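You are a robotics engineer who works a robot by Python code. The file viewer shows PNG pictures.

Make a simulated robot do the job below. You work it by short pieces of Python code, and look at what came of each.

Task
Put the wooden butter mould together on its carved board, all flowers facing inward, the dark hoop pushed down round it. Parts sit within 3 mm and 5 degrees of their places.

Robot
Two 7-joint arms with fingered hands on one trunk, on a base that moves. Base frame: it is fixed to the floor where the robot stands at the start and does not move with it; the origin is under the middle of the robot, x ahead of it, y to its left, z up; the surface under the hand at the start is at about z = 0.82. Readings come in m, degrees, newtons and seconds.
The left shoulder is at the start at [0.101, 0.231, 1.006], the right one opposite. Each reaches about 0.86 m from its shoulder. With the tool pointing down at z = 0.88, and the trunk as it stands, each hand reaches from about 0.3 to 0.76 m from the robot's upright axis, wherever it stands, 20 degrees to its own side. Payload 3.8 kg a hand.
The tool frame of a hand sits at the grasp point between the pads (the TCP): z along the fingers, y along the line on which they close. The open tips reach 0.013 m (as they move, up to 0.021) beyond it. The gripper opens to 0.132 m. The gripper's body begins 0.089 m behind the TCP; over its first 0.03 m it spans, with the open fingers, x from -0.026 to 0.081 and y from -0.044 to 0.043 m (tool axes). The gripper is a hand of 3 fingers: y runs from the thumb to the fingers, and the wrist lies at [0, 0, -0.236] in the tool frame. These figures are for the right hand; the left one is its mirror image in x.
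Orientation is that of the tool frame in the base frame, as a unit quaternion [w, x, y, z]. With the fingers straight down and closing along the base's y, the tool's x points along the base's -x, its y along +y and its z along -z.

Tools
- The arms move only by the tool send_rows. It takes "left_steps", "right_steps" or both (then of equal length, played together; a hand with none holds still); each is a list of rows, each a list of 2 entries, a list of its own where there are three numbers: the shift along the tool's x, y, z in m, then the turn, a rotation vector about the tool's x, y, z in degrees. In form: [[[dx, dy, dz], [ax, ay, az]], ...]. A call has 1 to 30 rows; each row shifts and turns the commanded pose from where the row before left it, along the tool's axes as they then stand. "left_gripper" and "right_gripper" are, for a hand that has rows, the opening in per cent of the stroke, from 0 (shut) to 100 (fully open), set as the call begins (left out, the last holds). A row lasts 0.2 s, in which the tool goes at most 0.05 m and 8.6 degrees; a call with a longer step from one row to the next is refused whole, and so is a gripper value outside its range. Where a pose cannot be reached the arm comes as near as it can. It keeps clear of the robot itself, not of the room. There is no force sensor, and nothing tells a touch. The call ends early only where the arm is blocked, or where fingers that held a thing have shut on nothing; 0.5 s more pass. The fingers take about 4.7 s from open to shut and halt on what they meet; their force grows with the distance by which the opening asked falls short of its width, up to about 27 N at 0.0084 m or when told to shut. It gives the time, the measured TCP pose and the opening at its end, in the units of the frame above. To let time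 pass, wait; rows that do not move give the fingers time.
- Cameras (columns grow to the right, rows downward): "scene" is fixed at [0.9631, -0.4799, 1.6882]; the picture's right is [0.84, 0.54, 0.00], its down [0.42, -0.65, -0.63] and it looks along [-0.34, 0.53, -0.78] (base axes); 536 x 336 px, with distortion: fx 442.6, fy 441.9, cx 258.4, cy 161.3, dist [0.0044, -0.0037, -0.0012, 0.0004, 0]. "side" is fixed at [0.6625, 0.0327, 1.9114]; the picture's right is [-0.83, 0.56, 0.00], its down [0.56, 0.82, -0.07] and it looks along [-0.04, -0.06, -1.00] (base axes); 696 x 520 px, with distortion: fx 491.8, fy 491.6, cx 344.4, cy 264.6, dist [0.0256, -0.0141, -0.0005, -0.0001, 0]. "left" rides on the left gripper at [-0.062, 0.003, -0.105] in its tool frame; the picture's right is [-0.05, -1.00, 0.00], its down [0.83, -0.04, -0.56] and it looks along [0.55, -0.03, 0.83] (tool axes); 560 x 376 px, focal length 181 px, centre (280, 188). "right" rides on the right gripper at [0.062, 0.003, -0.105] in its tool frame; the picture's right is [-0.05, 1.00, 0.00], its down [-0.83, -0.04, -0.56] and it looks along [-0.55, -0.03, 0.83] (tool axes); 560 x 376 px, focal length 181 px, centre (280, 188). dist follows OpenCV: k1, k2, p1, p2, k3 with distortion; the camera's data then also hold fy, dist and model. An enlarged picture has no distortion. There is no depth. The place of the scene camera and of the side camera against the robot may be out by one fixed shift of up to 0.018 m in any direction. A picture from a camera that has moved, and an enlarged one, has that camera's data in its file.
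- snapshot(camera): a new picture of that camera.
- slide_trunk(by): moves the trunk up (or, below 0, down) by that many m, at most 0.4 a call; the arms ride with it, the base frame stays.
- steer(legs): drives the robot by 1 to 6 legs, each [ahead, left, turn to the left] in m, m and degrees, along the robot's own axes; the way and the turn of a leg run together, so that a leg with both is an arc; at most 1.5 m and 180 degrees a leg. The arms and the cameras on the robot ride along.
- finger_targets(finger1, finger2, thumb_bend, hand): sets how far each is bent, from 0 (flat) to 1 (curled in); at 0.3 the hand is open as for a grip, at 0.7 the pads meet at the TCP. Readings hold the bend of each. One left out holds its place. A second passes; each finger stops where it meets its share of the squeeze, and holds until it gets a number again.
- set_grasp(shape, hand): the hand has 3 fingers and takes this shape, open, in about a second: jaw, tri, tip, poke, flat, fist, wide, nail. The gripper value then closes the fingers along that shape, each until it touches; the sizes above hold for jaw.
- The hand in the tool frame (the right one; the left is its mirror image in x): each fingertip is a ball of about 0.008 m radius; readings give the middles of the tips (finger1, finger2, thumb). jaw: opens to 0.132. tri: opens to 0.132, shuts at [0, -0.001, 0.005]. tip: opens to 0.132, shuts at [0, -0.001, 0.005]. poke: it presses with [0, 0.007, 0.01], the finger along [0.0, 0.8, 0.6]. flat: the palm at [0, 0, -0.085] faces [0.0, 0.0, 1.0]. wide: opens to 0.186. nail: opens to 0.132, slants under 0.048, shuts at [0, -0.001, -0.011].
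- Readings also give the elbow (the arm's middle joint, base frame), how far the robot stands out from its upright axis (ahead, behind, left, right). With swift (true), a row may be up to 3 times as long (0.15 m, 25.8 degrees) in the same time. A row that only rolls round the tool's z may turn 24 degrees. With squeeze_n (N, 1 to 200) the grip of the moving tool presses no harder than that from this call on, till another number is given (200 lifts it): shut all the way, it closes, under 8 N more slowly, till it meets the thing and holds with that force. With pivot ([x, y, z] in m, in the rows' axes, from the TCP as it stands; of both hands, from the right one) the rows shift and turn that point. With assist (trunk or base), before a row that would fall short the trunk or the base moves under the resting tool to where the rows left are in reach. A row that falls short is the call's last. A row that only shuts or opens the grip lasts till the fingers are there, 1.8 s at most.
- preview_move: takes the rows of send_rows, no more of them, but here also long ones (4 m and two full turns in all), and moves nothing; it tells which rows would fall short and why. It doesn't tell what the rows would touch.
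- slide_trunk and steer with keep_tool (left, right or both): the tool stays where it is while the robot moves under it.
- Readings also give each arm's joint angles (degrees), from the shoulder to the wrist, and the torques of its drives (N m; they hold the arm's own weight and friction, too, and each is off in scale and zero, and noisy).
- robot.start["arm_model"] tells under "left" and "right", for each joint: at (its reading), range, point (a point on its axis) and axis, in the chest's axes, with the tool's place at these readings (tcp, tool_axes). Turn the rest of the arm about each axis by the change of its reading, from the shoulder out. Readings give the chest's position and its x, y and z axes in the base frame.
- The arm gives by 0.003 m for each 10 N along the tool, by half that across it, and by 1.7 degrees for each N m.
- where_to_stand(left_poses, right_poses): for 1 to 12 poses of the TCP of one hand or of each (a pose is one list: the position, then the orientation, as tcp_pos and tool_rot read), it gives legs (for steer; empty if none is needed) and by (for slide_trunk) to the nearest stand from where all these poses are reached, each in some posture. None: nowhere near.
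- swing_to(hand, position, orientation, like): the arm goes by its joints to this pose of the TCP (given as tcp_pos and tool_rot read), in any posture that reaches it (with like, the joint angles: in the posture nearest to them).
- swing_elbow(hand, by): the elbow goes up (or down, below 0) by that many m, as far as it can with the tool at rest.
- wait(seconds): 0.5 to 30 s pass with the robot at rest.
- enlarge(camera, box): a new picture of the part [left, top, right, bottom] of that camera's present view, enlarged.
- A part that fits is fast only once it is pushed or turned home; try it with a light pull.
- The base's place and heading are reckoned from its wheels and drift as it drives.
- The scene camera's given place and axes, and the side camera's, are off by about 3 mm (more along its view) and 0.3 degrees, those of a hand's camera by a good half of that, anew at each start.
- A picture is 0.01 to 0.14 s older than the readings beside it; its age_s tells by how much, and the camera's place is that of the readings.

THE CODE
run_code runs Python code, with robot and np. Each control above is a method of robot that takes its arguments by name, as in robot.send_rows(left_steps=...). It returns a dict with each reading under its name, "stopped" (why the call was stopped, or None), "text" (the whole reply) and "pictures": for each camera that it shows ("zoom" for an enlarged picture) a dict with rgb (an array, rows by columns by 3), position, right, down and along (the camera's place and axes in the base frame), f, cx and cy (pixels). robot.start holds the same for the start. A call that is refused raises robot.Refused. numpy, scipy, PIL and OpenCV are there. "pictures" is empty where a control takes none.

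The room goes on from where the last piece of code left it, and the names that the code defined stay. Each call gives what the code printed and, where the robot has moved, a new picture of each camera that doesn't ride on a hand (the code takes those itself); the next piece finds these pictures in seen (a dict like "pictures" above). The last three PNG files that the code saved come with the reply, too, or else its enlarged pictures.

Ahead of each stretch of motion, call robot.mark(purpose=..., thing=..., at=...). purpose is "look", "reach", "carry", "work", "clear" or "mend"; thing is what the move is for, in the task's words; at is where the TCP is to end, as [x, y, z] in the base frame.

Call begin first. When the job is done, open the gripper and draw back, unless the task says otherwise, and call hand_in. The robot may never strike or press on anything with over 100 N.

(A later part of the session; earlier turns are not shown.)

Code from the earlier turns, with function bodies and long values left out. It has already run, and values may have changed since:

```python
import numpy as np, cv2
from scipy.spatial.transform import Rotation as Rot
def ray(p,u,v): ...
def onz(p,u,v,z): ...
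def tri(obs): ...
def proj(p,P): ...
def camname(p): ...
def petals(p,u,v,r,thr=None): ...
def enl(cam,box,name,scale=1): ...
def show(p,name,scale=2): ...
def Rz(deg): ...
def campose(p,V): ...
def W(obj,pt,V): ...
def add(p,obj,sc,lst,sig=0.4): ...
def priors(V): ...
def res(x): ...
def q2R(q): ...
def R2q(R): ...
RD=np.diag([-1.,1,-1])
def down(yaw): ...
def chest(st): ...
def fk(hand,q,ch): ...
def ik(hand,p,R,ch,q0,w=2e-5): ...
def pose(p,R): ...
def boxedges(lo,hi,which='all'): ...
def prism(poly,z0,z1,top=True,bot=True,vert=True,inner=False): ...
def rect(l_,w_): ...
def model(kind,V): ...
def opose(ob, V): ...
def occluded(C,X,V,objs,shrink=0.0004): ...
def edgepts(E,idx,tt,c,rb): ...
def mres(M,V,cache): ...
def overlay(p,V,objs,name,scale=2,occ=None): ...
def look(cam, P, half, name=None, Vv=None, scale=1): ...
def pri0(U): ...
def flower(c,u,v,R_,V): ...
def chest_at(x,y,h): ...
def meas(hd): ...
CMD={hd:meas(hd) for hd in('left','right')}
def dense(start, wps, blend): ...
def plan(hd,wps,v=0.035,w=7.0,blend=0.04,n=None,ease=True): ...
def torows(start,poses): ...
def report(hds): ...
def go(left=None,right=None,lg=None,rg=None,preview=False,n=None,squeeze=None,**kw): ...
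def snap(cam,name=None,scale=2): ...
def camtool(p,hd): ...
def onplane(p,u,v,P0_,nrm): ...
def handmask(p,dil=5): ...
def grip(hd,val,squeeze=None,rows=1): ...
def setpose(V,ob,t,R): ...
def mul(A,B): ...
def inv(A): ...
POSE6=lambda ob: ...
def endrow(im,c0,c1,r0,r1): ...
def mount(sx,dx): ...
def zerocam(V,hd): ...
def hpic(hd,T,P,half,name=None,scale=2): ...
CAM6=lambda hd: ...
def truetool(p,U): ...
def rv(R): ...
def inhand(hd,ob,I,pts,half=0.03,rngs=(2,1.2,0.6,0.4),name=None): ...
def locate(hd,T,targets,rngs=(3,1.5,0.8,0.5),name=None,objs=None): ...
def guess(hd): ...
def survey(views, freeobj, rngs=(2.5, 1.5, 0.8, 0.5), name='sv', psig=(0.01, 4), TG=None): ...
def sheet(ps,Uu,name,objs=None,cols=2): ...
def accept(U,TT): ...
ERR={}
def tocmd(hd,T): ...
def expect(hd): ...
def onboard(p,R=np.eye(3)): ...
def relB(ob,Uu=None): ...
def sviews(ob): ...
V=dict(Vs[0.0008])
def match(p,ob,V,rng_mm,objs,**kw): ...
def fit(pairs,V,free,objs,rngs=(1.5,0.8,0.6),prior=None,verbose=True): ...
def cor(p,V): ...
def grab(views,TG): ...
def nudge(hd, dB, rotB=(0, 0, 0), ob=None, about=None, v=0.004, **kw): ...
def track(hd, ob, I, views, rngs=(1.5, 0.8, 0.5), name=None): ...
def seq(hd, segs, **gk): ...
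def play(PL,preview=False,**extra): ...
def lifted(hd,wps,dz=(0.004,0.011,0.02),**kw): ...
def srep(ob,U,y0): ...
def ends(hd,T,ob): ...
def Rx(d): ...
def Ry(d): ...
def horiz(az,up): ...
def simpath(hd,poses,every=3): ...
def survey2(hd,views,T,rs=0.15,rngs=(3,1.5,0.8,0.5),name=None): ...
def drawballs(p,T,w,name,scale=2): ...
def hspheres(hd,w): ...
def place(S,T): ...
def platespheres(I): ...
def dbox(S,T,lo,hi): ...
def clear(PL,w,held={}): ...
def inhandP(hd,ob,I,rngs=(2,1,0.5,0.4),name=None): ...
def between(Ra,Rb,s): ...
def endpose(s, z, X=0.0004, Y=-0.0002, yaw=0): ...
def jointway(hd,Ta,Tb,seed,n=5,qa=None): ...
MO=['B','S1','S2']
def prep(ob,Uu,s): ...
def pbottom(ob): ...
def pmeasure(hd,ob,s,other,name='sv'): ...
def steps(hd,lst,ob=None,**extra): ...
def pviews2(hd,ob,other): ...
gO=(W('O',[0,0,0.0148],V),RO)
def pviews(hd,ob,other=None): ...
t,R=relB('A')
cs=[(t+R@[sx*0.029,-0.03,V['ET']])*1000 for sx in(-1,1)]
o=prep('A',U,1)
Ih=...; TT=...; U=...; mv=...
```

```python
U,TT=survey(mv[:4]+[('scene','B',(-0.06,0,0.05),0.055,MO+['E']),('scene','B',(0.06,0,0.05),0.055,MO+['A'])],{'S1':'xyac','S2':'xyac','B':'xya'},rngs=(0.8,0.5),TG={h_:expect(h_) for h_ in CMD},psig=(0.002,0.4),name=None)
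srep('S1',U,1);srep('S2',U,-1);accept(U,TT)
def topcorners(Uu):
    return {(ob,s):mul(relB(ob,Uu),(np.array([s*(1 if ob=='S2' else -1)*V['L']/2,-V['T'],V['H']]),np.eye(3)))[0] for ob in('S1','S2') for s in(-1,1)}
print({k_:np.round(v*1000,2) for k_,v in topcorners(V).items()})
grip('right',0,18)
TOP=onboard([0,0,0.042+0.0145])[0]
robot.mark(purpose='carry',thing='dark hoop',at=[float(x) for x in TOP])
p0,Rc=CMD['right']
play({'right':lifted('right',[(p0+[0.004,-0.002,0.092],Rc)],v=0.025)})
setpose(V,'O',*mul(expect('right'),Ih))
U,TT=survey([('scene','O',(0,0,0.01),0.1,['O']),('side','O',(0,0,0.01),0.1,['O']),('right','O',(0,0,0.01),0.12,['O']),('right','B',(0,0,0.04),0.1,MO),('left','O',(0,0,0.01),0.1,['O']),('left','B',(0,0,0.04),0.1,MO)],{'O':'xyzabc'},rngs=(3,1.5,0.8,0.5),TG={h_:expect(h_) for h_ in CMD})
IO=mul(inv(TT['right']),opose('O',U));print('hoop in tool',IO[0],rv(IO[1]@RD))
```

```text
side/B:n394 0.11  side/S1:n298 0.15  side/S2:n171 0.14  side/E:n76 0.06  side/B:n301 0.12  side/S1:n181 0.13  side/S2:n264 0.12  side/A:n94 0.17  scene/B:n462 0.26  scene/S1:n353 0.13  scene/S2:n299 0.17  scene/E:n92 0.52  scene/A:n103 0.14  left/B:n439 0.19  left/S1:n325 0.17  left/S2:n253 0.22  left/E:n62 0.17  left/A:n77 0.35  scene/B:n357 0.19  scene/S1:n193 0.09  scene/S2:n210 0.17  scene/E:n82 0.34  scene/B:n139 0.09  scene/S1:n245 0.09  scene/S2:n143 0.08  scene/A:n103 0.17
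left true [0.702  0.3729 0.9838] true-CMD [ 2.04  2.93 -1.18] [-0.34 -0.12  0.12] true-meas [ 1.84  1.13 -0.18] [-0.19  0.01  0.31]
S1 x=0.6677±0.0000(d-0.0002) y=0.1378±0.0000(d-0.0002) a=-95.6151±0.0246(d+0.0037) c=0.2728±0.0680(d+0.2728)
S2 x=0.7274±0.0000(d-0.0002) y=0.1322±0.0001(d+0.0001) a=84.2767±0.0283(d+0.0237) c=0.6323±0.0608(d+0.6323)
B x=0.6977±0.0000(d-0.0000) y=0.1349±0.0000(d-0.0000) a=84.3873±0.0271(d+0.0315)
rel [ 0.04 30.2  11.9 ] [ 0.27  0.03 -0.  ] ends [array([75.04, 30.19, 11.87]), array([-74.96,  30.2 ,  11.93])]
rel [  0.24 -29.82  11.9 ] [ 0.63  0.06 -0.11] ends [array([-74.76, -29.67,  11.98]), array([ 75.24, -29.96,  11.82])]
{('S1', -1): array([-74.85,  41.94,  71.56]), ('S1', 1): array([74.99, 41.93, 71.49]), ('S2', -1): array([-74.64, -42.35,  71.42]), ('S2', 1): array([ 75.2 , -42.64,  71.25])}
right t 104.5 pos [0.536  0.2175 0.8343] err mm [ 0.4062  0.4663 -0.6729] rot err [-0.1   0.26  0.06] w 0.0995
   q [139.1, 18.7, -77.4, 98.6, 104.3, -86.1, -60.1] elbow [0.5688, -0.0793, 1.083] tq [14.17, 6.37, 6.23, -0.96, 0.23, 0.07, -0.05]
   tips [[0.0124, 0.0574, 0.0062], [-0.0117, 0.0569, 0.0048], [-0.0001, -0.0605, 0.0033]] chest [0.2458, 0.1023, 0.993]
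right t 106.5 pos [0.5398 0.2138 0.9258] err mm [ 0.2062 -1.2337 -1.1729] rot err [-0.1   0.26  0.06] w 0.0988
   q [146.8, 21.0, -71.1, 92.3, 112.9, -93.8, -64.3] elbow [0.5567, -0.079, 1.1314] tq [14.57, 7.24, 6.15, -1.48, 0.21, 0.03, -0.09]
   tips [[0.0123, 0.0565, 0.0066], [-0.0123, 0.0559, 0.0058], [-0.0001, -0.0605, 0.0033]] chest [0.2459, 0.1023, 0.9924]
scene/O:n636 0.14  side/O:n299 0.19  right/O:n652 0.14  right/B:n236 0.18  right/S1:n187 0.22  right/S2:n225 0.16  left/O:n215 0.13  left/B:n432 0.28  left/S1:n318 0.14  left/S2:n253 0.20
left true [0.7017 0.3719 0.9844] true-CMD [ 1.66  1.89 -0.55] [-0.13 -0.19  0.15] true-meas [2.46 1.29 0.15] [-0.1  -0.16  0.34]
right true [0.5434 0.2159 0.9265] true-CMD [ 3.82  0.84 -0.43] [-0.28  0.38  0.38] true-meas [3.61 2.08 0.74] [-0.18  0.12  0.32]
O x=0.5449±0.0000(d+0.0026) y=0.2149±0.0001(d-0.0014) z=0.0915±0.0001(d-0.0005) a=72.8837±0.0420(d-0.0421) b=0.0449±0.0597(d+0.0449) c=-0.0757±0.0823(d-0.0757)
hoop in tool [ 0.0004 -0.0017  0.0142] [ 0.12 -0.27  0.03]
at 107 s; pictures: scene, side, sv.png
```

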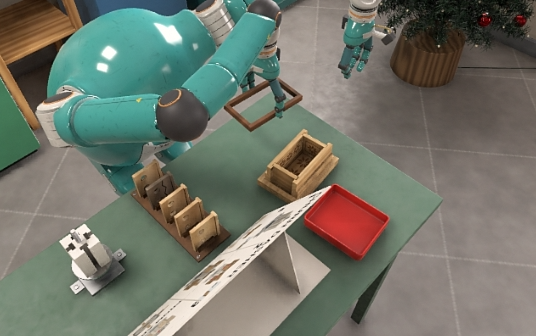

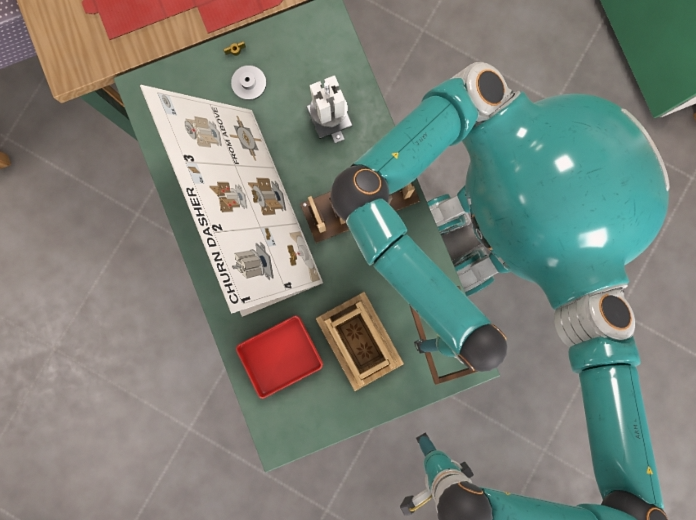

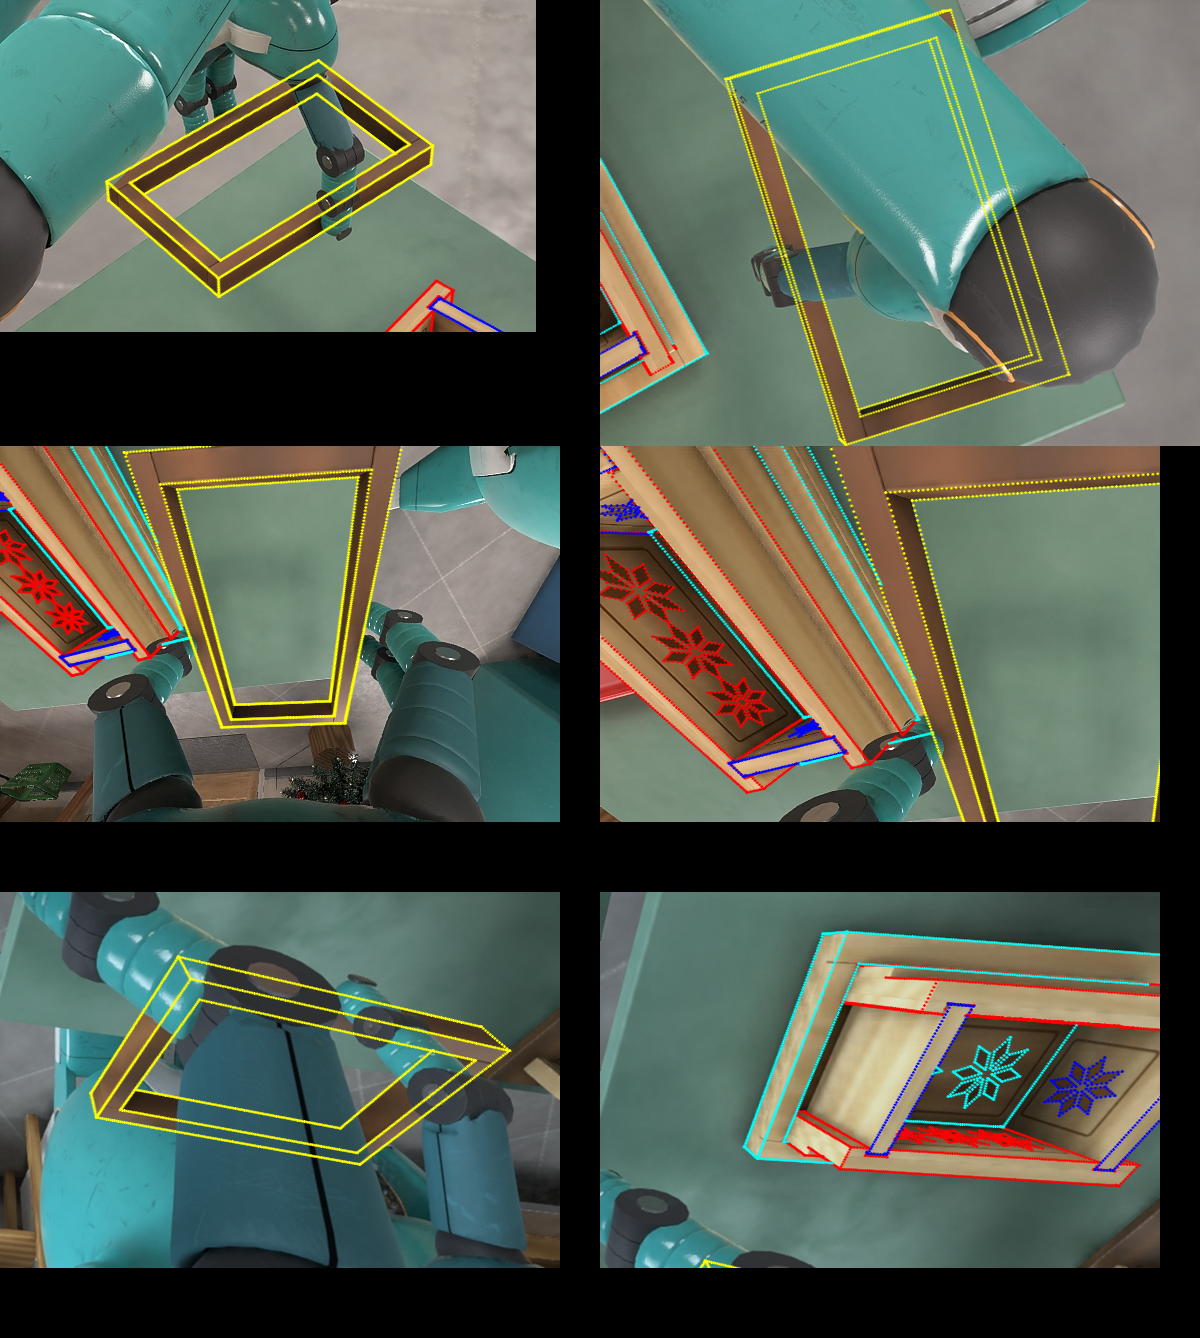

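```python
accept(U,TT)
ERR['right']=(np.array([0.0036,0.0014,0.0]),Rot.from_rotvec(np.radians([-0.15,0.15,0.45])).as_matrix())
hov=tocmd('right',mul(onboard([0.00017,-0.0011,0.0768],Rz(-0.06)@Rx(2.5)),inv(IO)))
PL={'right':plan('right',[(hov[0]+[-0.008,0.004,0.016],hov[1]),(hov[0]+[0,0,0.001],hov[1])],v=0.028,blend=0.012)+[(hov[0]+[0,0,0.0003],hov[1]),hov]}
clear(PL,{'left':0.023,'right':0.1})
play(PL)
setpose(V,'O',*mul(expect('right'),IO))
MA=MO+['E','A']
ov=[('scene','O',(-0.05,0,0.0),0.065,['O']+MO),('scene','O',(0.05,0,0.0),0.065,['O']+MO),('side','O',(0,0,0.0),0.1,['O']+MO),('right','O',(-0.05,0,0.0),0.06,['O']+MO),('right','O',(0.03,0,0.0),0.08,['O']+MO),('left','O',(0.02,0,0.0),0.1,['O']+MO)]
def hrep(Uu):
    TO=relB('O',Uu);C=topcorners(Uu);g={}
    for k_,c in C.items(): g[k_]=(c-TO[0])@TO[1]*1000
    dX=-np.mean([v[0] for v in g.values()]);dY=-np.mean([v[1] for v in g.values()])
    yaw=-np.degrees((g['S1',1][1]+g['S2',1][1]-g['S1',-1][1]-g['S2',-1][1])/2/150)
    print('hoop',np.round(TO[0]*1000,2),rv(TO[1]),f'dX {dX:.2f} dY {dY:.2f} yaw {yaw:.2f}')
    for k_,v in g.items(): print('  ',k_,f'gapX {75.6-abs(v[0]):.2f} gapY {42.6-abs(v[1]):.2f} above {-v[2]:.2f}')
    return dX,dY,yaw,rv(TO[1]),g
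def hmeasure(rngs=(1.5,0.8,0.5),free={},name='sv'):
    U,TT=survey(ov,dict({'O':'xyzabc'},**free),rngs=rngs,TG={h_:expect(h_) for h_ in CMD},psig=(0.004,0.5),name=name)
    o=hrep(U);I=mul(inv(TT['right']),opose('O',U));print('hoop in tool',I[0],rv(I[1]@RD));accept(U,TT);return o
o=hmeasure((2.5,1.5,0.8,0.5))
```

```text
{'right-mould': (0.006, 9), 'right-card': (0.122, 8), 'right-rack': (0.195, 8), 'right-table': (0.074, 9), 'hands': (0.085, 3)}
right t 108.8 pos [0.695  0.1346 0.9104] err mm [ 0.7747  0.4822 -1.5293] rot err [-0.11  0.03 -0.16] w 0.0988
   q [138.3, 27.5, -73.6, 71.7, 106.4, -99.8, -104.4] elbow [0.5729, -0.1272, 1.0925] tq [17.73, 6.45, 5.64, -0.09, 0.28, 0.15, 0.04]
   tips [[0.0123, 0.0565, 0.0066], [-0.0123, 0.0559, 0.0058], [-0.0001, -0.0605, 0.0033]] chest [0.2459, 0.1023, 0.9926]
scene/O:n425 0.10  scene/B:n390 0.21  scene/S1:n263 0.11  scene/S2:n146 0.20  scene/O:n322 0.10  scene/B:n125 0.20  scene/S1:n249 0.10  scene/S2:n52 0.10  side/O:n278 0.20  side/B:n130 0.10  side/S1:n20 0.29  side/S2:n7 0.39  right/O:n341 0.07  right/B:n365 0.15  right/S1:n198 0.14  right/S2:n194 0.27  right/O:n470 0.11  right/B:n279 0.14  right/S1:n200 0.12  right/S2:n216 0.25  left/O:n432 0.15  left/B:n317 0.19  left/S1:n248 0.29  left/S2:n180 0.25
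left true [0.7012 0.3724 0.9849] true-CMD [ 1.24  2.35 -0.11] [ 0.   -0.2   0.24] true-meas [2.54 2.05 0.29] [ 0.03 -0.17  0.43]
right true [0.6985 0.1367 0.9102] true-CMD [ 4.32  2.58 -1.75] [-0.15 -0.01  0.36] true-meas [ 3.55  2.1  -0.22] [-0.04 -0.05  0.52]
O x=0.6996±0.0000(d+0.0008) y=0.1361±0.0000(d+0.0012) z=0.0751±0.0001(d-0.0017) a=84.2842±0.0310(d-0.0430) b=0.2341±0.0517(d-0.0130) c=2.5951±0.0812(d+0.1074)
hoop [ 1.4  -1.81 75.06] [ 2.61  0.02 -0.1 ] dX 1.22 dY -1.36 yaw -0.05
   ('S1', -1) gapX -0.73 gapY -0.81 above 5.51
   ('S1', 1) gapX 2.08 gapY -1.07 above 5.53
   ('S2', -1) gapX -0.36 gapY 1.80 above 1.82
   ('S2', 1) gapX 1.72 gapY 1.77 above 1.92
hoop in tool [ 0.0005 -0.0018  0.0141] [-0.15 -0.23 -0.02]
at 109 s; pictures: scene, side, sv.png
```

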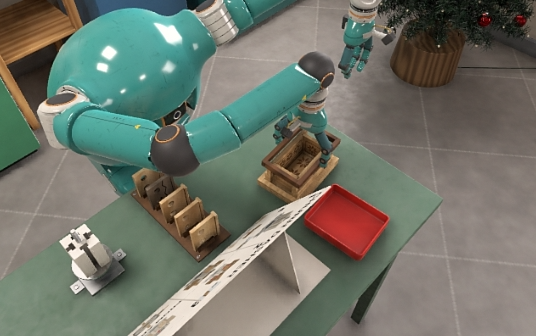

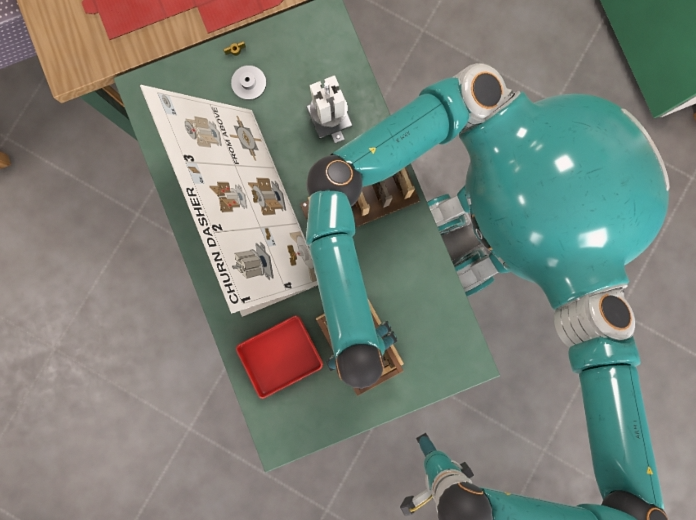

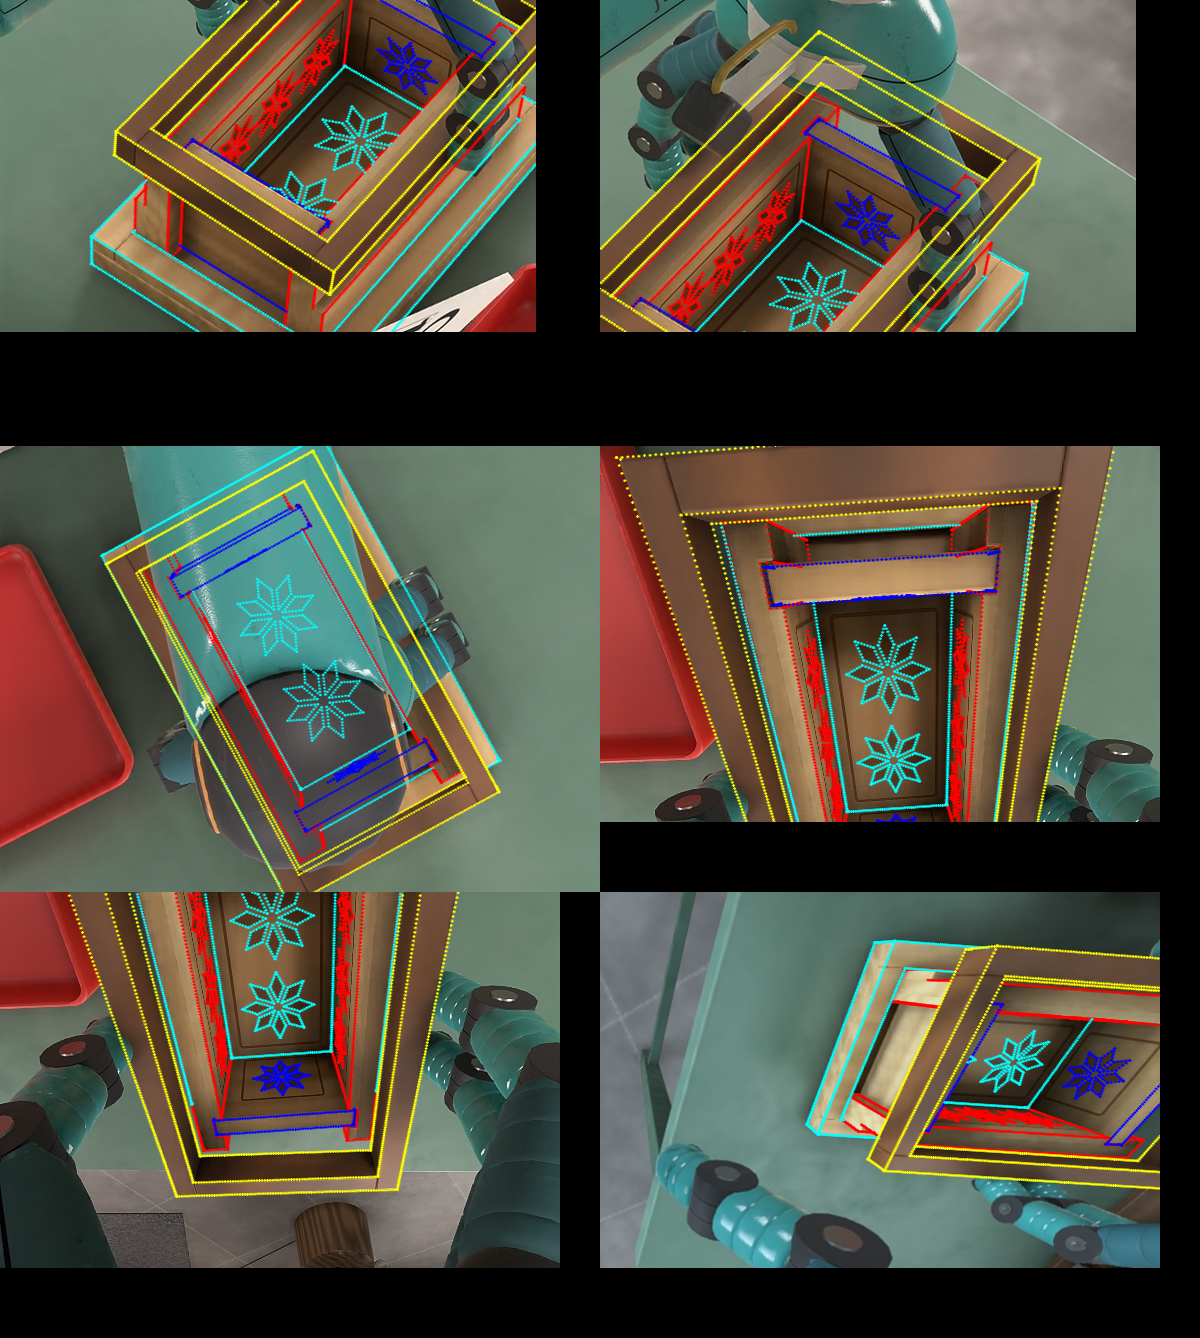

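```python
steps('right',[(-0.8,0.4,-0.3),(-0.8,0.4,-0.7)],'O')
o=hmeasure(name=None)
if abs(o[0])<0.4:
    zz=np.mean([-o[4]['S2',s][2] for s in(-1,1)])+1.8;cx_=-o[0]*0.6
    steps('right',[(cx_,0,-zz*0.25),(cx_,0,-zz*0.6),(cx_,0,-zz)],'O')
    o=hmeasure(name=None)
def corners():
    T=expect('right');ps=[hpic('right',T,onboard([sx*0.075,sy*0.042,0.072])[0],0.018 if sx<0 else 0.025) for sx in(-1,1) for sy in(-1,1)];sheet(ps,V,'sv',objs=['O']);return ps
corners();
```

```text
right t 109.4 pos [0.6941 0.1338 0.9105] err mm [ 0.3511  0.4392 -0.7293] rot err [-0.11  0.03 -0.16] w 0.0988
   q [138.3, 27.8, -73.5, 72.2, 106.3, -99.7, -104.3] elbow [0.5725, -0.1295, 1.0922] tq [17.06, 6.13, 5.75, -0.46, 0.23, 0.01, -0.05]
   tips [[0.0123, 0.0565, 0.0066], [-0.0123, 0.0559, 0.0058], [-0.0001, -0.0605, 0.0033]] chest [0.2459, 0.1023, 0.9926]
scene/O:n431 0.13  scene/B:n387 0.21  scene/S1:n262 0.11  scene/S2:n142 0.20  scene/O:n328 0.11  scene/B:n131 0.10  scene/S1:n249 0.10  scene/S2:n54 0.10  side/O:n286 0.29  side/B:n138 0.20  side/S1:n20 0.29  side/S2:n11 0.39  right/O:n342 0.07  right/B:n356 0.24  right/S1:n199 0.19  right/S2:n190 0.24  right/O:n470 0.11  right/B:n285 0.28  right/S1:n207 0.15  right/S2:n223 0.23  left/O:n426 0.13  left/B:n338 0.19  left/S1:n273 0.25  left/S2:n185 0.27
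left true [0.7015 0.3725 0.9851] true-CMD [1.5  2.47 0.07] [-0.01 -0.16  0.19] true-meas [2.8  2.27 0.37] [ 0.02 -0.13  0.38]
right true [0.6981 0.1357 0.9103] true-CMD [ 4.33  2.32 -0.97] [-0.16  0.    0.31] true-meas [ 3.98  1.88 -0.24] [-0.05 -0.03  0.47]
O x=0.6992±0.0000(d+0.0000) y=0.1350±0.0000(d-0.0003) z=0.0751±0.0001(d+0.0007) a=84.2202±0.0317(d-0.0640) b=0.2706±0.0539(d+0.0365) c=2.5785±0.0820(d-0.0166)
hoop [ 0.29 -1.45 75.06] [ 2.59 -0.01 -0.17] dX 0.12 dY -1.01 yaw -0.11
   ('S1', -1) gapX 0.32 gapY -0.37 above 5.44
   ('S1', 1) gapX 1.03 gapY -0.80 above 5.55
   ('S2', -1) gapX 0.78 gapY 1.36 above 1.77
   ('S2', 1) gapX 0.57 gapY 1.50 above 1.97
hoop in tool [ 0.0005 -0.0018  0.0142] [-0.13 -0.28 -0.  ]
right t 110.2 pos [0.6945 0.1343 0.9064] err mm [ 0.7583  1.0131 -1.1607] rot err [-0.11  0.03 -0.16] w 0.0988
   q [137.9, 27.7, -73.6, 72.4, 106.1, -99.5, -104.1] elbow [0.5761, -0.1286, 1.0918] tq [17.28, 5.31, 5.45, -0.48, 0.23, 0.17, 0.0]
   tips [[0.0123, 0.0565, 0.0066], [-0.0123, 0.0559, 0.0058], [-0.0001, -0.0605, 0.0033]] chest [0.2459, 0.1023, 0.9926]
scene/O:n428 0.13  scene/B:n399 0.21  scene/S1:n260 0.10  scene/S2:n144 0.21  scene/O:n339 0.11  scene/B:n139 0.10  scene/S1:n245 0.10  scene/S2:n57 0.10  side/O:n288 0.20  side/B:n142 0.10  side/S1:n21 0.29  side/S2:n11 0.39  right/O:n339 0.08  right/B:n356 0.15  right/S1:n190 0.15  right/S2:n193 0.24  right/O:n469 0.12  right/B:n280 0.15  right/S1:n209 0.16  right/S2:n206 0.25  left/O:n433 0.25  left/B:n356 0.28  left/S1:n277 0.54  left/S2:n193 0.25
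left true [0.7009 0.3722 0.9853] true-CMD [0.91 2.22 0.3 ] [ 0.08 -0.24  0.31] true-meas [2.21 1.92 0.7 ] [ 0.11 -0.21  0.5 ]
right true [0.6978 0.1361 0.907 ] true-CMD [ 4.1   2.82 -0.6 ] [-0.18  0.04  0.33] true-meas [3.34 1.81 0.56] [-0.07  0.01  0.49]
O x=0.6989±0.0000(d-0.0003) y=0.1355±0.0000(d+0.0005) z=0.0719±0.0001(d+0.0005) a=84.2459±0.0310(d+0.0257) b=0.1293±0.0523(d-0.1414) c=2.5201±0.0809(d-0.0584)
hoop [ 0.71 -1.1  71.88] [ 2.52  0.12 -0.14] dX 0.53 dY -0.80 yaw -0.09
   ('S1', -1) gapX -0.07 gapY -0.19 above 2.36
   ('S1', 1) gapX 1.42 gapY -0.56 above 2.12
   ('S2', -1) gapX 0.35 gapY 1.18 above -1.20
   ('S2', 1) gapX 1.00 gapY 1.26 above -1.36
hoop in tool [ 0.0005 -0.0017  0.0141] [-0.01 -0.16 -0.01]
at 110 s; pictures: scene, side, sv.png
```

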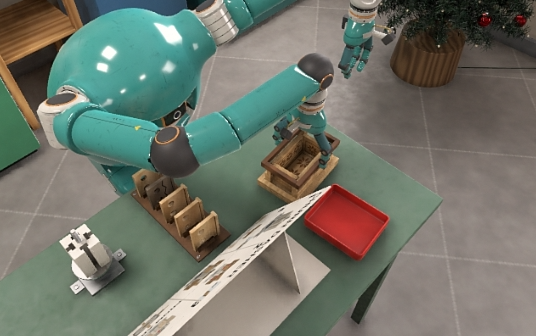

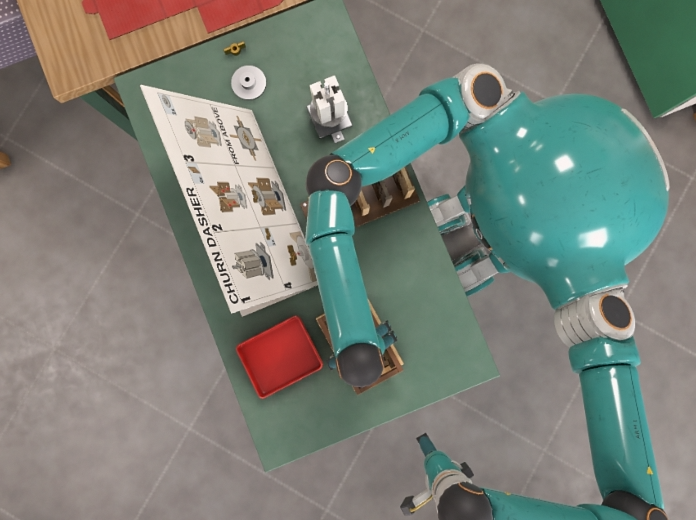

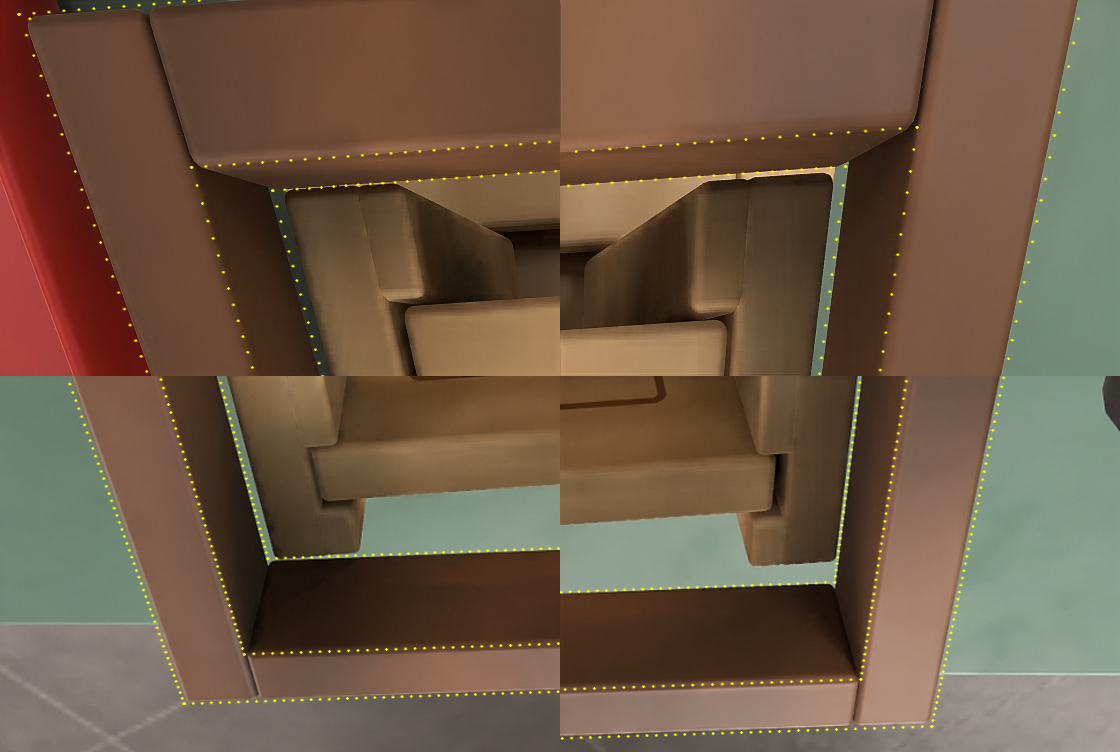

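```python
robot.mark(purpose='work',thing='dark hoop',at=[float(x) for x in TOP])
def rigid(hd,ob,about,lst):
    RB=opose('B',V)[1];p,R=CMD[hd];c=about-ERR[hd][0];poses=[]
    for dB,rB in lst:
        d=RB@np.array(dB)/1000;Rr=Rot.from_rotvec(RB@np.radians(rB)).as_matrix();poses.append((c+Rr@(p-c)+d,Rr@R))
    play({hd:poses});t,Ro=opose(ob,V);setpose(V,ob,about+Rr@(t-about)+d,Rr@Ro)
piv=mul(opose('O',V),(np.array([0,-0.0426,0]),np.eye(3)))[0]
rigid('right','O',piv,[((-0.35,1.4,-0.5),(0,0,0.1)),((-0.35,1.4,-0.7),(-0.6,0,0.1)),((-0.35,1.4,-0.9),(-1.2,0,0.1)),((-0.35,1.4,-1.1),(-1.8,0,0.1)),((-0.35,1.35,-1.5),(-2.3,0,0.1)),((-0.35,1.3,-2.2),(-2.5,0,0.1))])
o=hmeasure(name=None,free={'S1':'xya','S2':'xya'});corners();
```

```text
right t 111.7 pos [0.6926 0.1339 0.9027] err mm [ 0.8497  0.8462 -0.7417] rot err [-0.22  0.35  0.23] w 0.0988
   q [137.7, 28.6, -73.8, 75.9, 104.4, -98.1, -102.4] elbow [0.5717, -0.1344, 1.0929] tq [17.29, 5.21, 5.63, -0.5, 0.23, 0.14, -0.05]
   tips [[0.0123, 0.0565, 0.0066], [-0.0123, 0.0559, 0.0058], [-0.0001, -0.0605, 0.0033]] chest [0.2459, 0.1023, 0.9926]
scene/O:n395 0.11  scene/B:n396 0.22  scene/S1:n246 0.10  scene/S2:n142 0.30  scene/O:n261 0.12  scene/B:n132 0.10  scene/S1:n247 0.11  scene/S2:n56 0.18  side/O:n325 0.24  side/B:n139 0.20  side/S1:n36 0.26  side/S2:n58 0.36  right/O:n297 0.10  right/B:n227 0.14  right/S1:n160 0.15  right/S2:n215 0.29  right/O:n401 0.15  right/B:n174 0.14  right/S1:n209 0.18  right/S2:n229 0.33  left/O:n387 0.25  left/B:n362 0.25  left/S1:n277 0.23  left/S2:n175 0.16
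left true [0.702  0.3725 0.985 ] true-CMD [1.96 2.55 0.05] [-0.02 -0.1   0.14] true-meas [3.26 2.35 0.45] [ 0.01 -0.07  0.32]
right true [0.6959 0.1353 0.9029] true-CMD [ 4.12  2.29 -0.56] [-0.35  0.19  0.48] true-meas [3.27 1.45 0.18] [-0.13 -0.15  0.25]
O x=0.6976±0.0000(d+0.0001) y=0.1347±0.0000(d-0.0005) z=0.0678±0.0001(d-0.0000) a=84.5416±0.0365(d+0.1983) b=-0.0676±0.0532(d+0.0499) c=0.1250±0.0905(d+0.0930)
S1 x=0.6677±0.0000(d+0.0000) y=0.1376±0.0001(d-0.0002) a=-95.5920±0.0396(d+0.0231)
S2 x=0.7273±0.0000(d-0.0001) y=0.1321±0.0001(d-0.0000) a=84.1508±0.0448(d-0.1259)
hoop [-0.22  0.12 67.8 ] [0.12 0.08 0.15] dX -0.25 dY 0.34 yaw 0.26
   ('S1', -1) gapX 0.87 gapY 0.63 above -3.57
   ('S1', 1) gapX 0.49 gapY 0.98 above -3.71
   ('S2', -1) gapX 0.99 gapY 0.63 above -3.60
   ('S2', 1) gapX 0.37 gapY -0.39 above -3.64
hoop in tool [ 0.0004 -0.0018  0.0142] [ 0.02 -0.37 -0.05]
at 112 s; pictures: scene, side, sv.png
```

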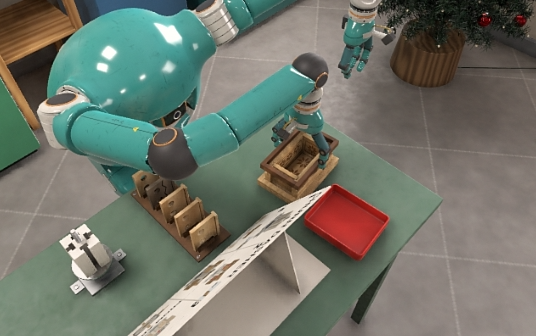

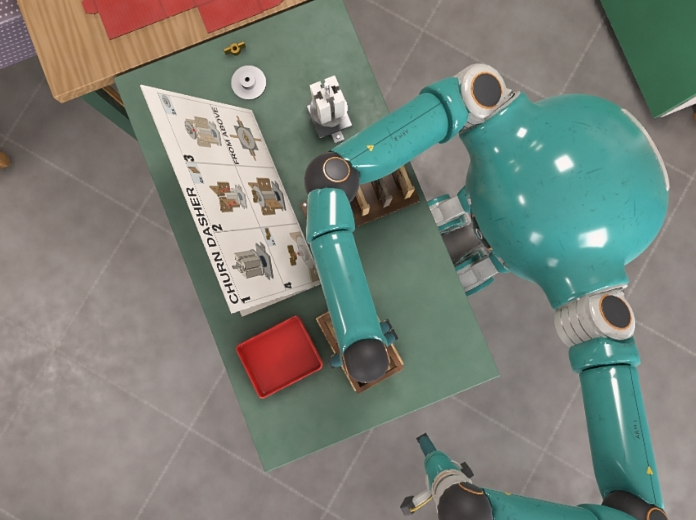

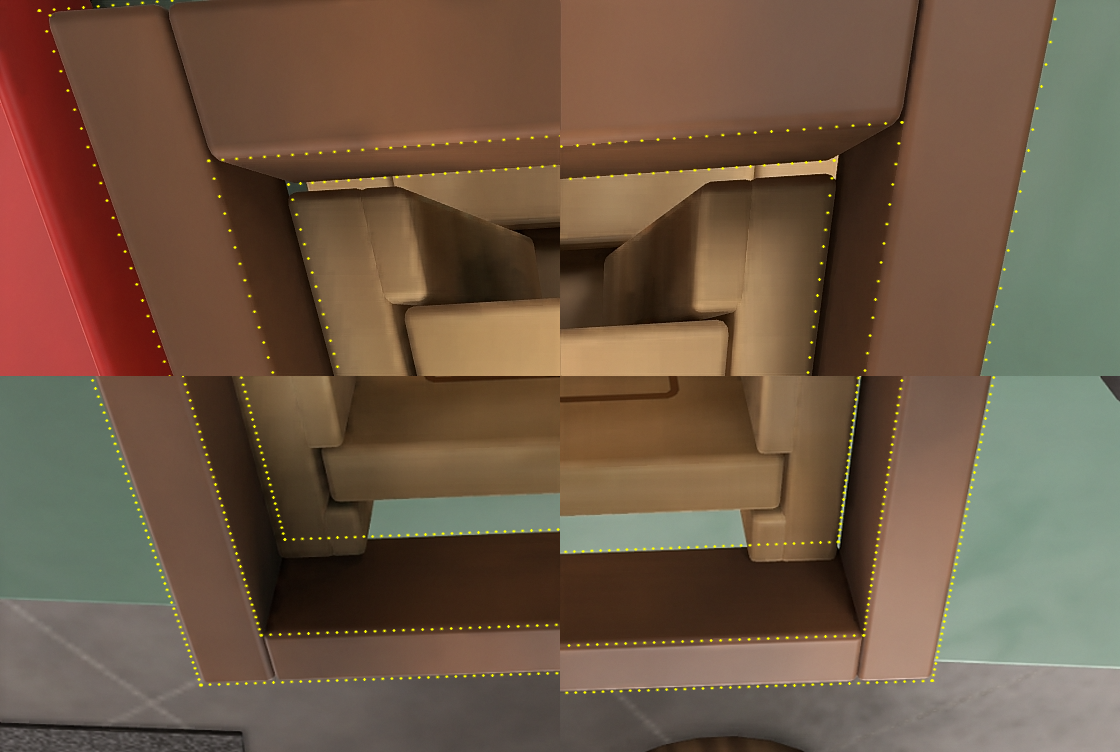

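```python
nudge('right',(0.2,-0.25,-27.3),(-0.1,-0.05,-0.15),'O',v=0.005)
V['Oz']=0.0422
o=hmeasure(rngs=(2.5,1.5,0.8,0.5),free={'S1':'xya','S2':'xya'})
x1=look('scene',onboard([-0.07,-0.03,0.04])[0],0.045,'x1',scale=1)
pl=hpic('left',expect('left'),onboard([0.075,0,0.04])[0],0.06,'pl',1)
```

```text
right t 113.7 pos [0.6926 0.133  0.8786] err mm [ 0.6054 -0.2229  2.4609] rot err [0.29 0.02 0.3 ] w 0.0969
   q [135.2, 29.0, -74.4, 78.6, 102.4, -95.8, -101.3] elbow [0.5762, -0.142, 1.0771] tq [14.95, 4.47, 4.59, 0.21, 0.15, 0.17, -0.01]
   tips [[0.0116, 0.056, 0.0052], [-0.0127, 0.0561, 0.0047], [-0.0001, -0.0605, 0.0033]] chest [0.2457, 0.1023, 0.9926]
scene/O:n342 0.17  scene/B:n406 0.21  scene/S1:n199 0.07  scene/S2:n132 0.11  scene/O:n191 0.07  scene/B:n178 0.10  scene/S1:n241 0.08  scene/S2:n104 0.20  side/O:n262 0.20  side/B:n151 0.10  side/S1:n40 0.15  side/S2:n88 0.11  right/O:n157 0.05  right/B:n184 0.17  right/S1:n161 0.09  right/S2:n185 0.17  right/O:n148 0.11  right/B:n179 0.15  right/S1:n219 0.10  right/S2:n249 0.15  left/O:n368 0.13  left/B:n329 0.20  left/S1:n277 0.20  left/S2:n151 0.12
left true [0.7025 0.3728 0.984 ] true-CMD [ 2.47  2.8  -1.  ] [-0.23  0.11  0.07] true-meas [ 3.97  2.6  -0.6 ] [-0.2   0.26  0.25]
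right true [0.6957 0.135  0.8782] true-CMD [3.72 1.81 2.03] [-0.02  0.09  0.72] true-meas [ 3.11  2.03 -0.43] [-0.31  0.07  0.42]
O x=0.6974±0.0000(d-0.0004) y=0.1344±0.0000(d-0.0004) z=0.0436±0.0001(d+0.0014) a=84.5873±0.0343(d+0.1957) b=-0.0253±0.0636(d+0.0021) c=-0.0539±0.1002(d-0.0747)
S1 x=0.6675±0.0000(d-0.0001) y=0.1376±0.0000(d-0.0001) a=-95.6913±0.0371(d-0.0993)
S2 x=0.7273±0.0000(d+0.0000) y=0.1320±0.0001(d-0.0001) a=84.4135±0.0365(d+0.2627)
hoop [-0.49  0.23 43.58] [-0.06  0.02  0.2 ] dX -0.43 dY 0.43 yaw 0.23
   ('S1', -1) gapX 1.08 gapY 0.44 above -27.99
   ('S1', 1) gapX 0.28 gapY 1.17 above -27.97
   ('S2', -1) gapX 1.14 gapY 0.17 above -27.76
   ('S2', 1) gapX 0.21 gapY -0.28 above -27.65
hoop in tool [ 0.0005 -0.0018  0.0137] [ 0.03 -0.05 -0.01]
at 114 s; pictures: scene, side, sv.png, x1.png, pl.png
```

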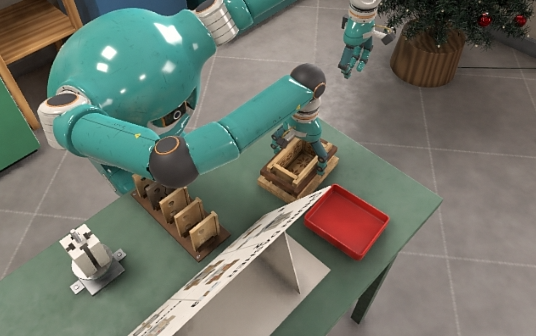

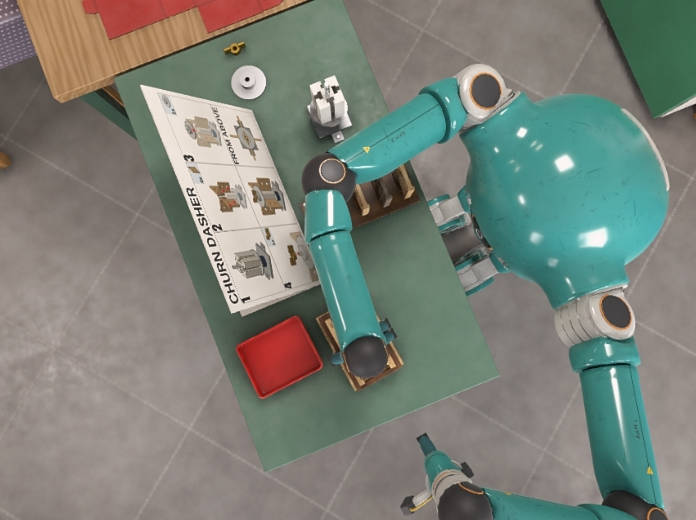

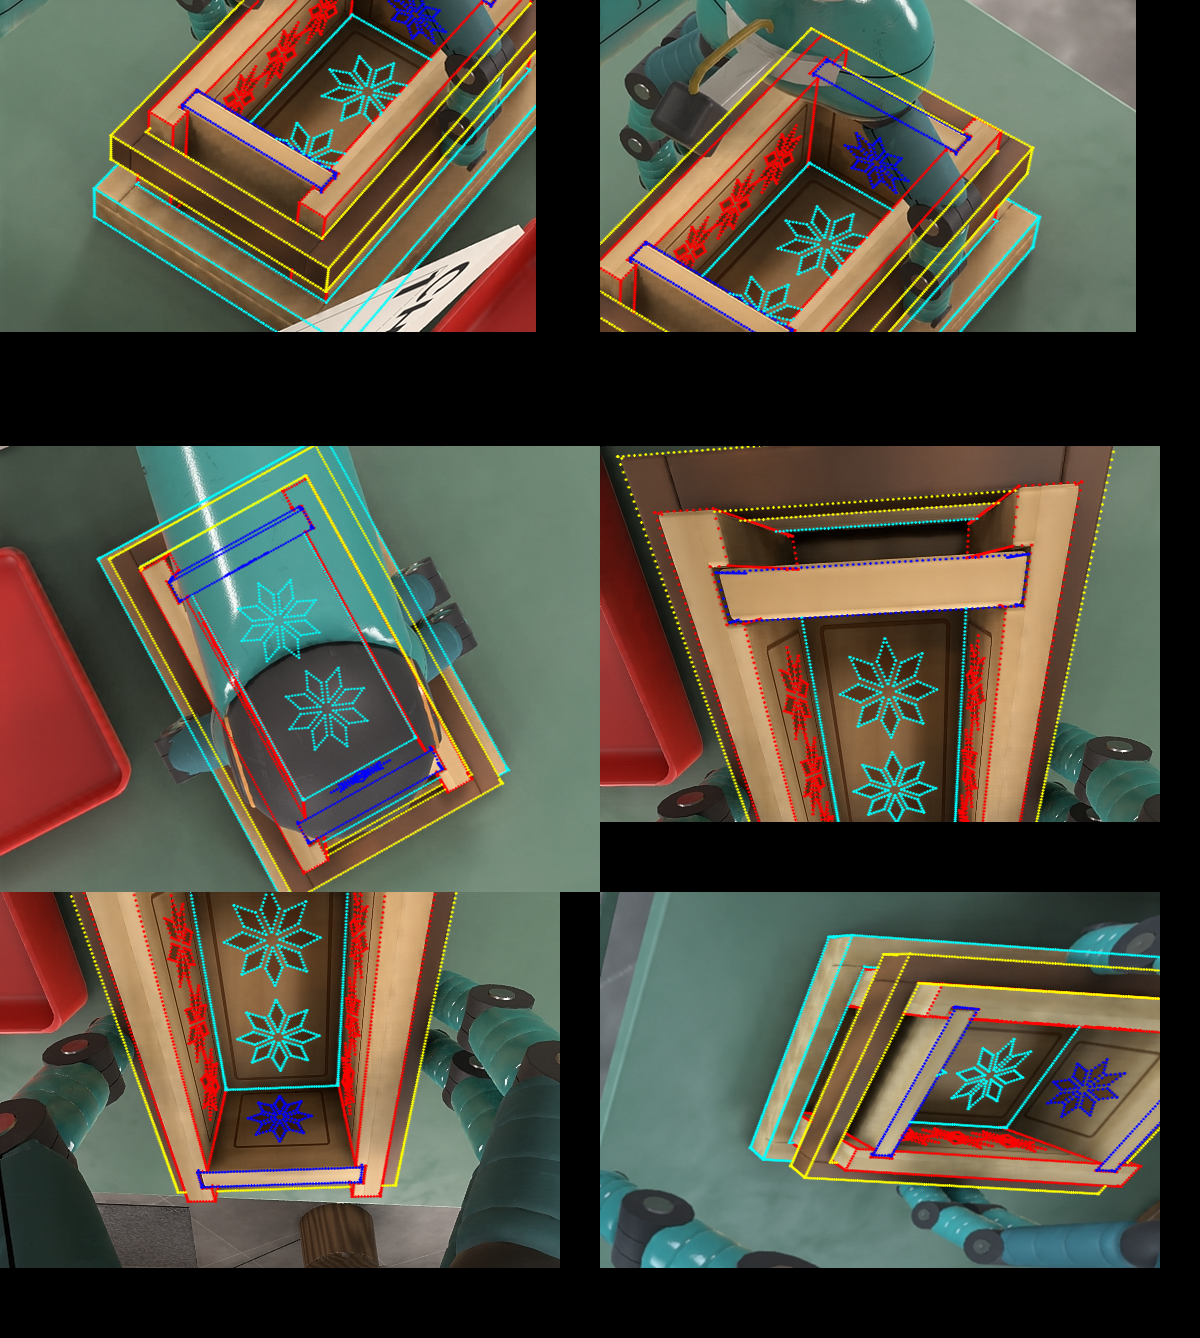

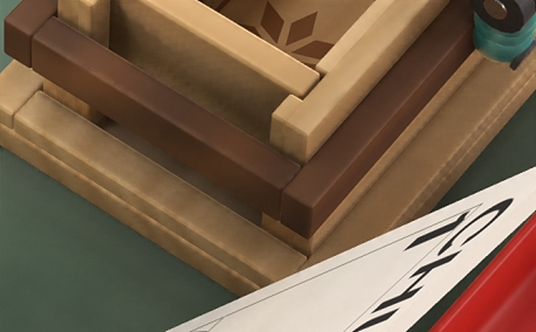

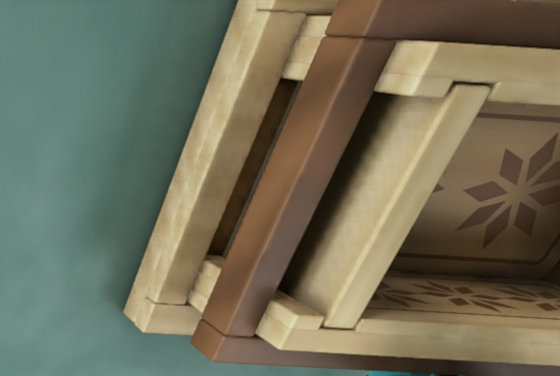

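```python
Pq=onboard([-0.07,-0.03,0.04])[0];xa=look('scene',Pq,0.045)
steps('right',[(0.2,-0.2,-1.5),(0.2,-0.2,-3),(0.2,-0.2,-4)])
xb=look('scene',Pq,0.045)
o=hmeasure(rngs=(2.5,1.5,0.8,0.5),name=None)
show(xa,'xa',1);show(xb,'xb',1)
x1=look('scene',onboard([0,-0.055,0.05])[0],0.03,'x1',scale=1)
```

```text
right t 114.4 pos [0.6925 0.1346 0.8762] err mm [0.2868 1.1976 4.0609] rot err [ 0.36 -0.07  0.3 ] w 0.0963
   q [135.0, 28.9, -74.3, 78.5, 102.2, -95.7, -101.3] elbow [0.5767, -0.1399, 1.0744] tq [12.16, 2.76, 2.68, 0.22, 0.07, 0.49, -0.06]
   tips [[0.0116, 0.056, 0.0052], [-0.0127, 0.0561, 0.0047], [-0.0001, -0.0605, 0.0033]] chest [0.2447, 0.1038, 0.9926]
scene/O:n331 0.11  scene/B:n395 0.21  scene/S1:n197 0.10  scene/S2:n129 0.10  scene/O:n188 0.08  scene/B:n174 0.10  scene/S1:n244 0.10  scene/S2:n107 0.09  side/O:n258 0.19  side/B:n149 0.20  side/S1:n39 0.19  side/S2:n90 0.10  right/O:n154 0.03  right/B:n184 0.19  right/S1:n165 0.10  right/S2:n192 0.15  right/O:n144 0.11  right/B:n179 0.14  right/S1:n221 0.10  right/S2:n245 0.15  left/O:n353 0.15  left/B:n330 0.16  left/S1:n283 0.15  left/S2:n157 0.12
left true [0.702  0.3725 0.9843] true-CMD [ 2.04  2.46 -0.65] [-0.16  0.01  0.04] true-meas [ 2.24  2.06 -0.55] [-0.12  0.15  0.23]
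right true [0.6956 0.1351 0.8774] true-CMD [3.42 1.69 5.25] [0.07 0.05 0.72] true-meas [3.14 0.5  1.19] [-0.29  0.12  0.42]
O x=0.6975±0.0000(d+0.0001) y=0.1344±0.0000(d+0.0001) z=0.0436±0.0001(d-0.0000) a=84.5945±0.0329(d+0.0072) b=-0.0224±0.0615(d+0.0029) c=0.0071±0.1002(d+0.0610)
hoop [-0.44  0.18 43.58] [0.   0.02 0.21] dX -0.38 dY 0.35 yaw 0.23
   ('S1', -1) gapX 1.03 gapY 0.35 above -27.95
   ('S1', 1) gapX 0.33 gapY 1.10 above -27.94
   ('S2', -1) gapX 1.08 gapY 0.26 above -27.81
   ('S2', 1) gapX 0.27 gapY -0.22 above -27.71
hoop in tool [ 0.0005 -0.0019  0.0129] [-0.06  0.05 -0.01]
at 114 s; pictures: scene, side, xa.png, xb.png, x1.png
```

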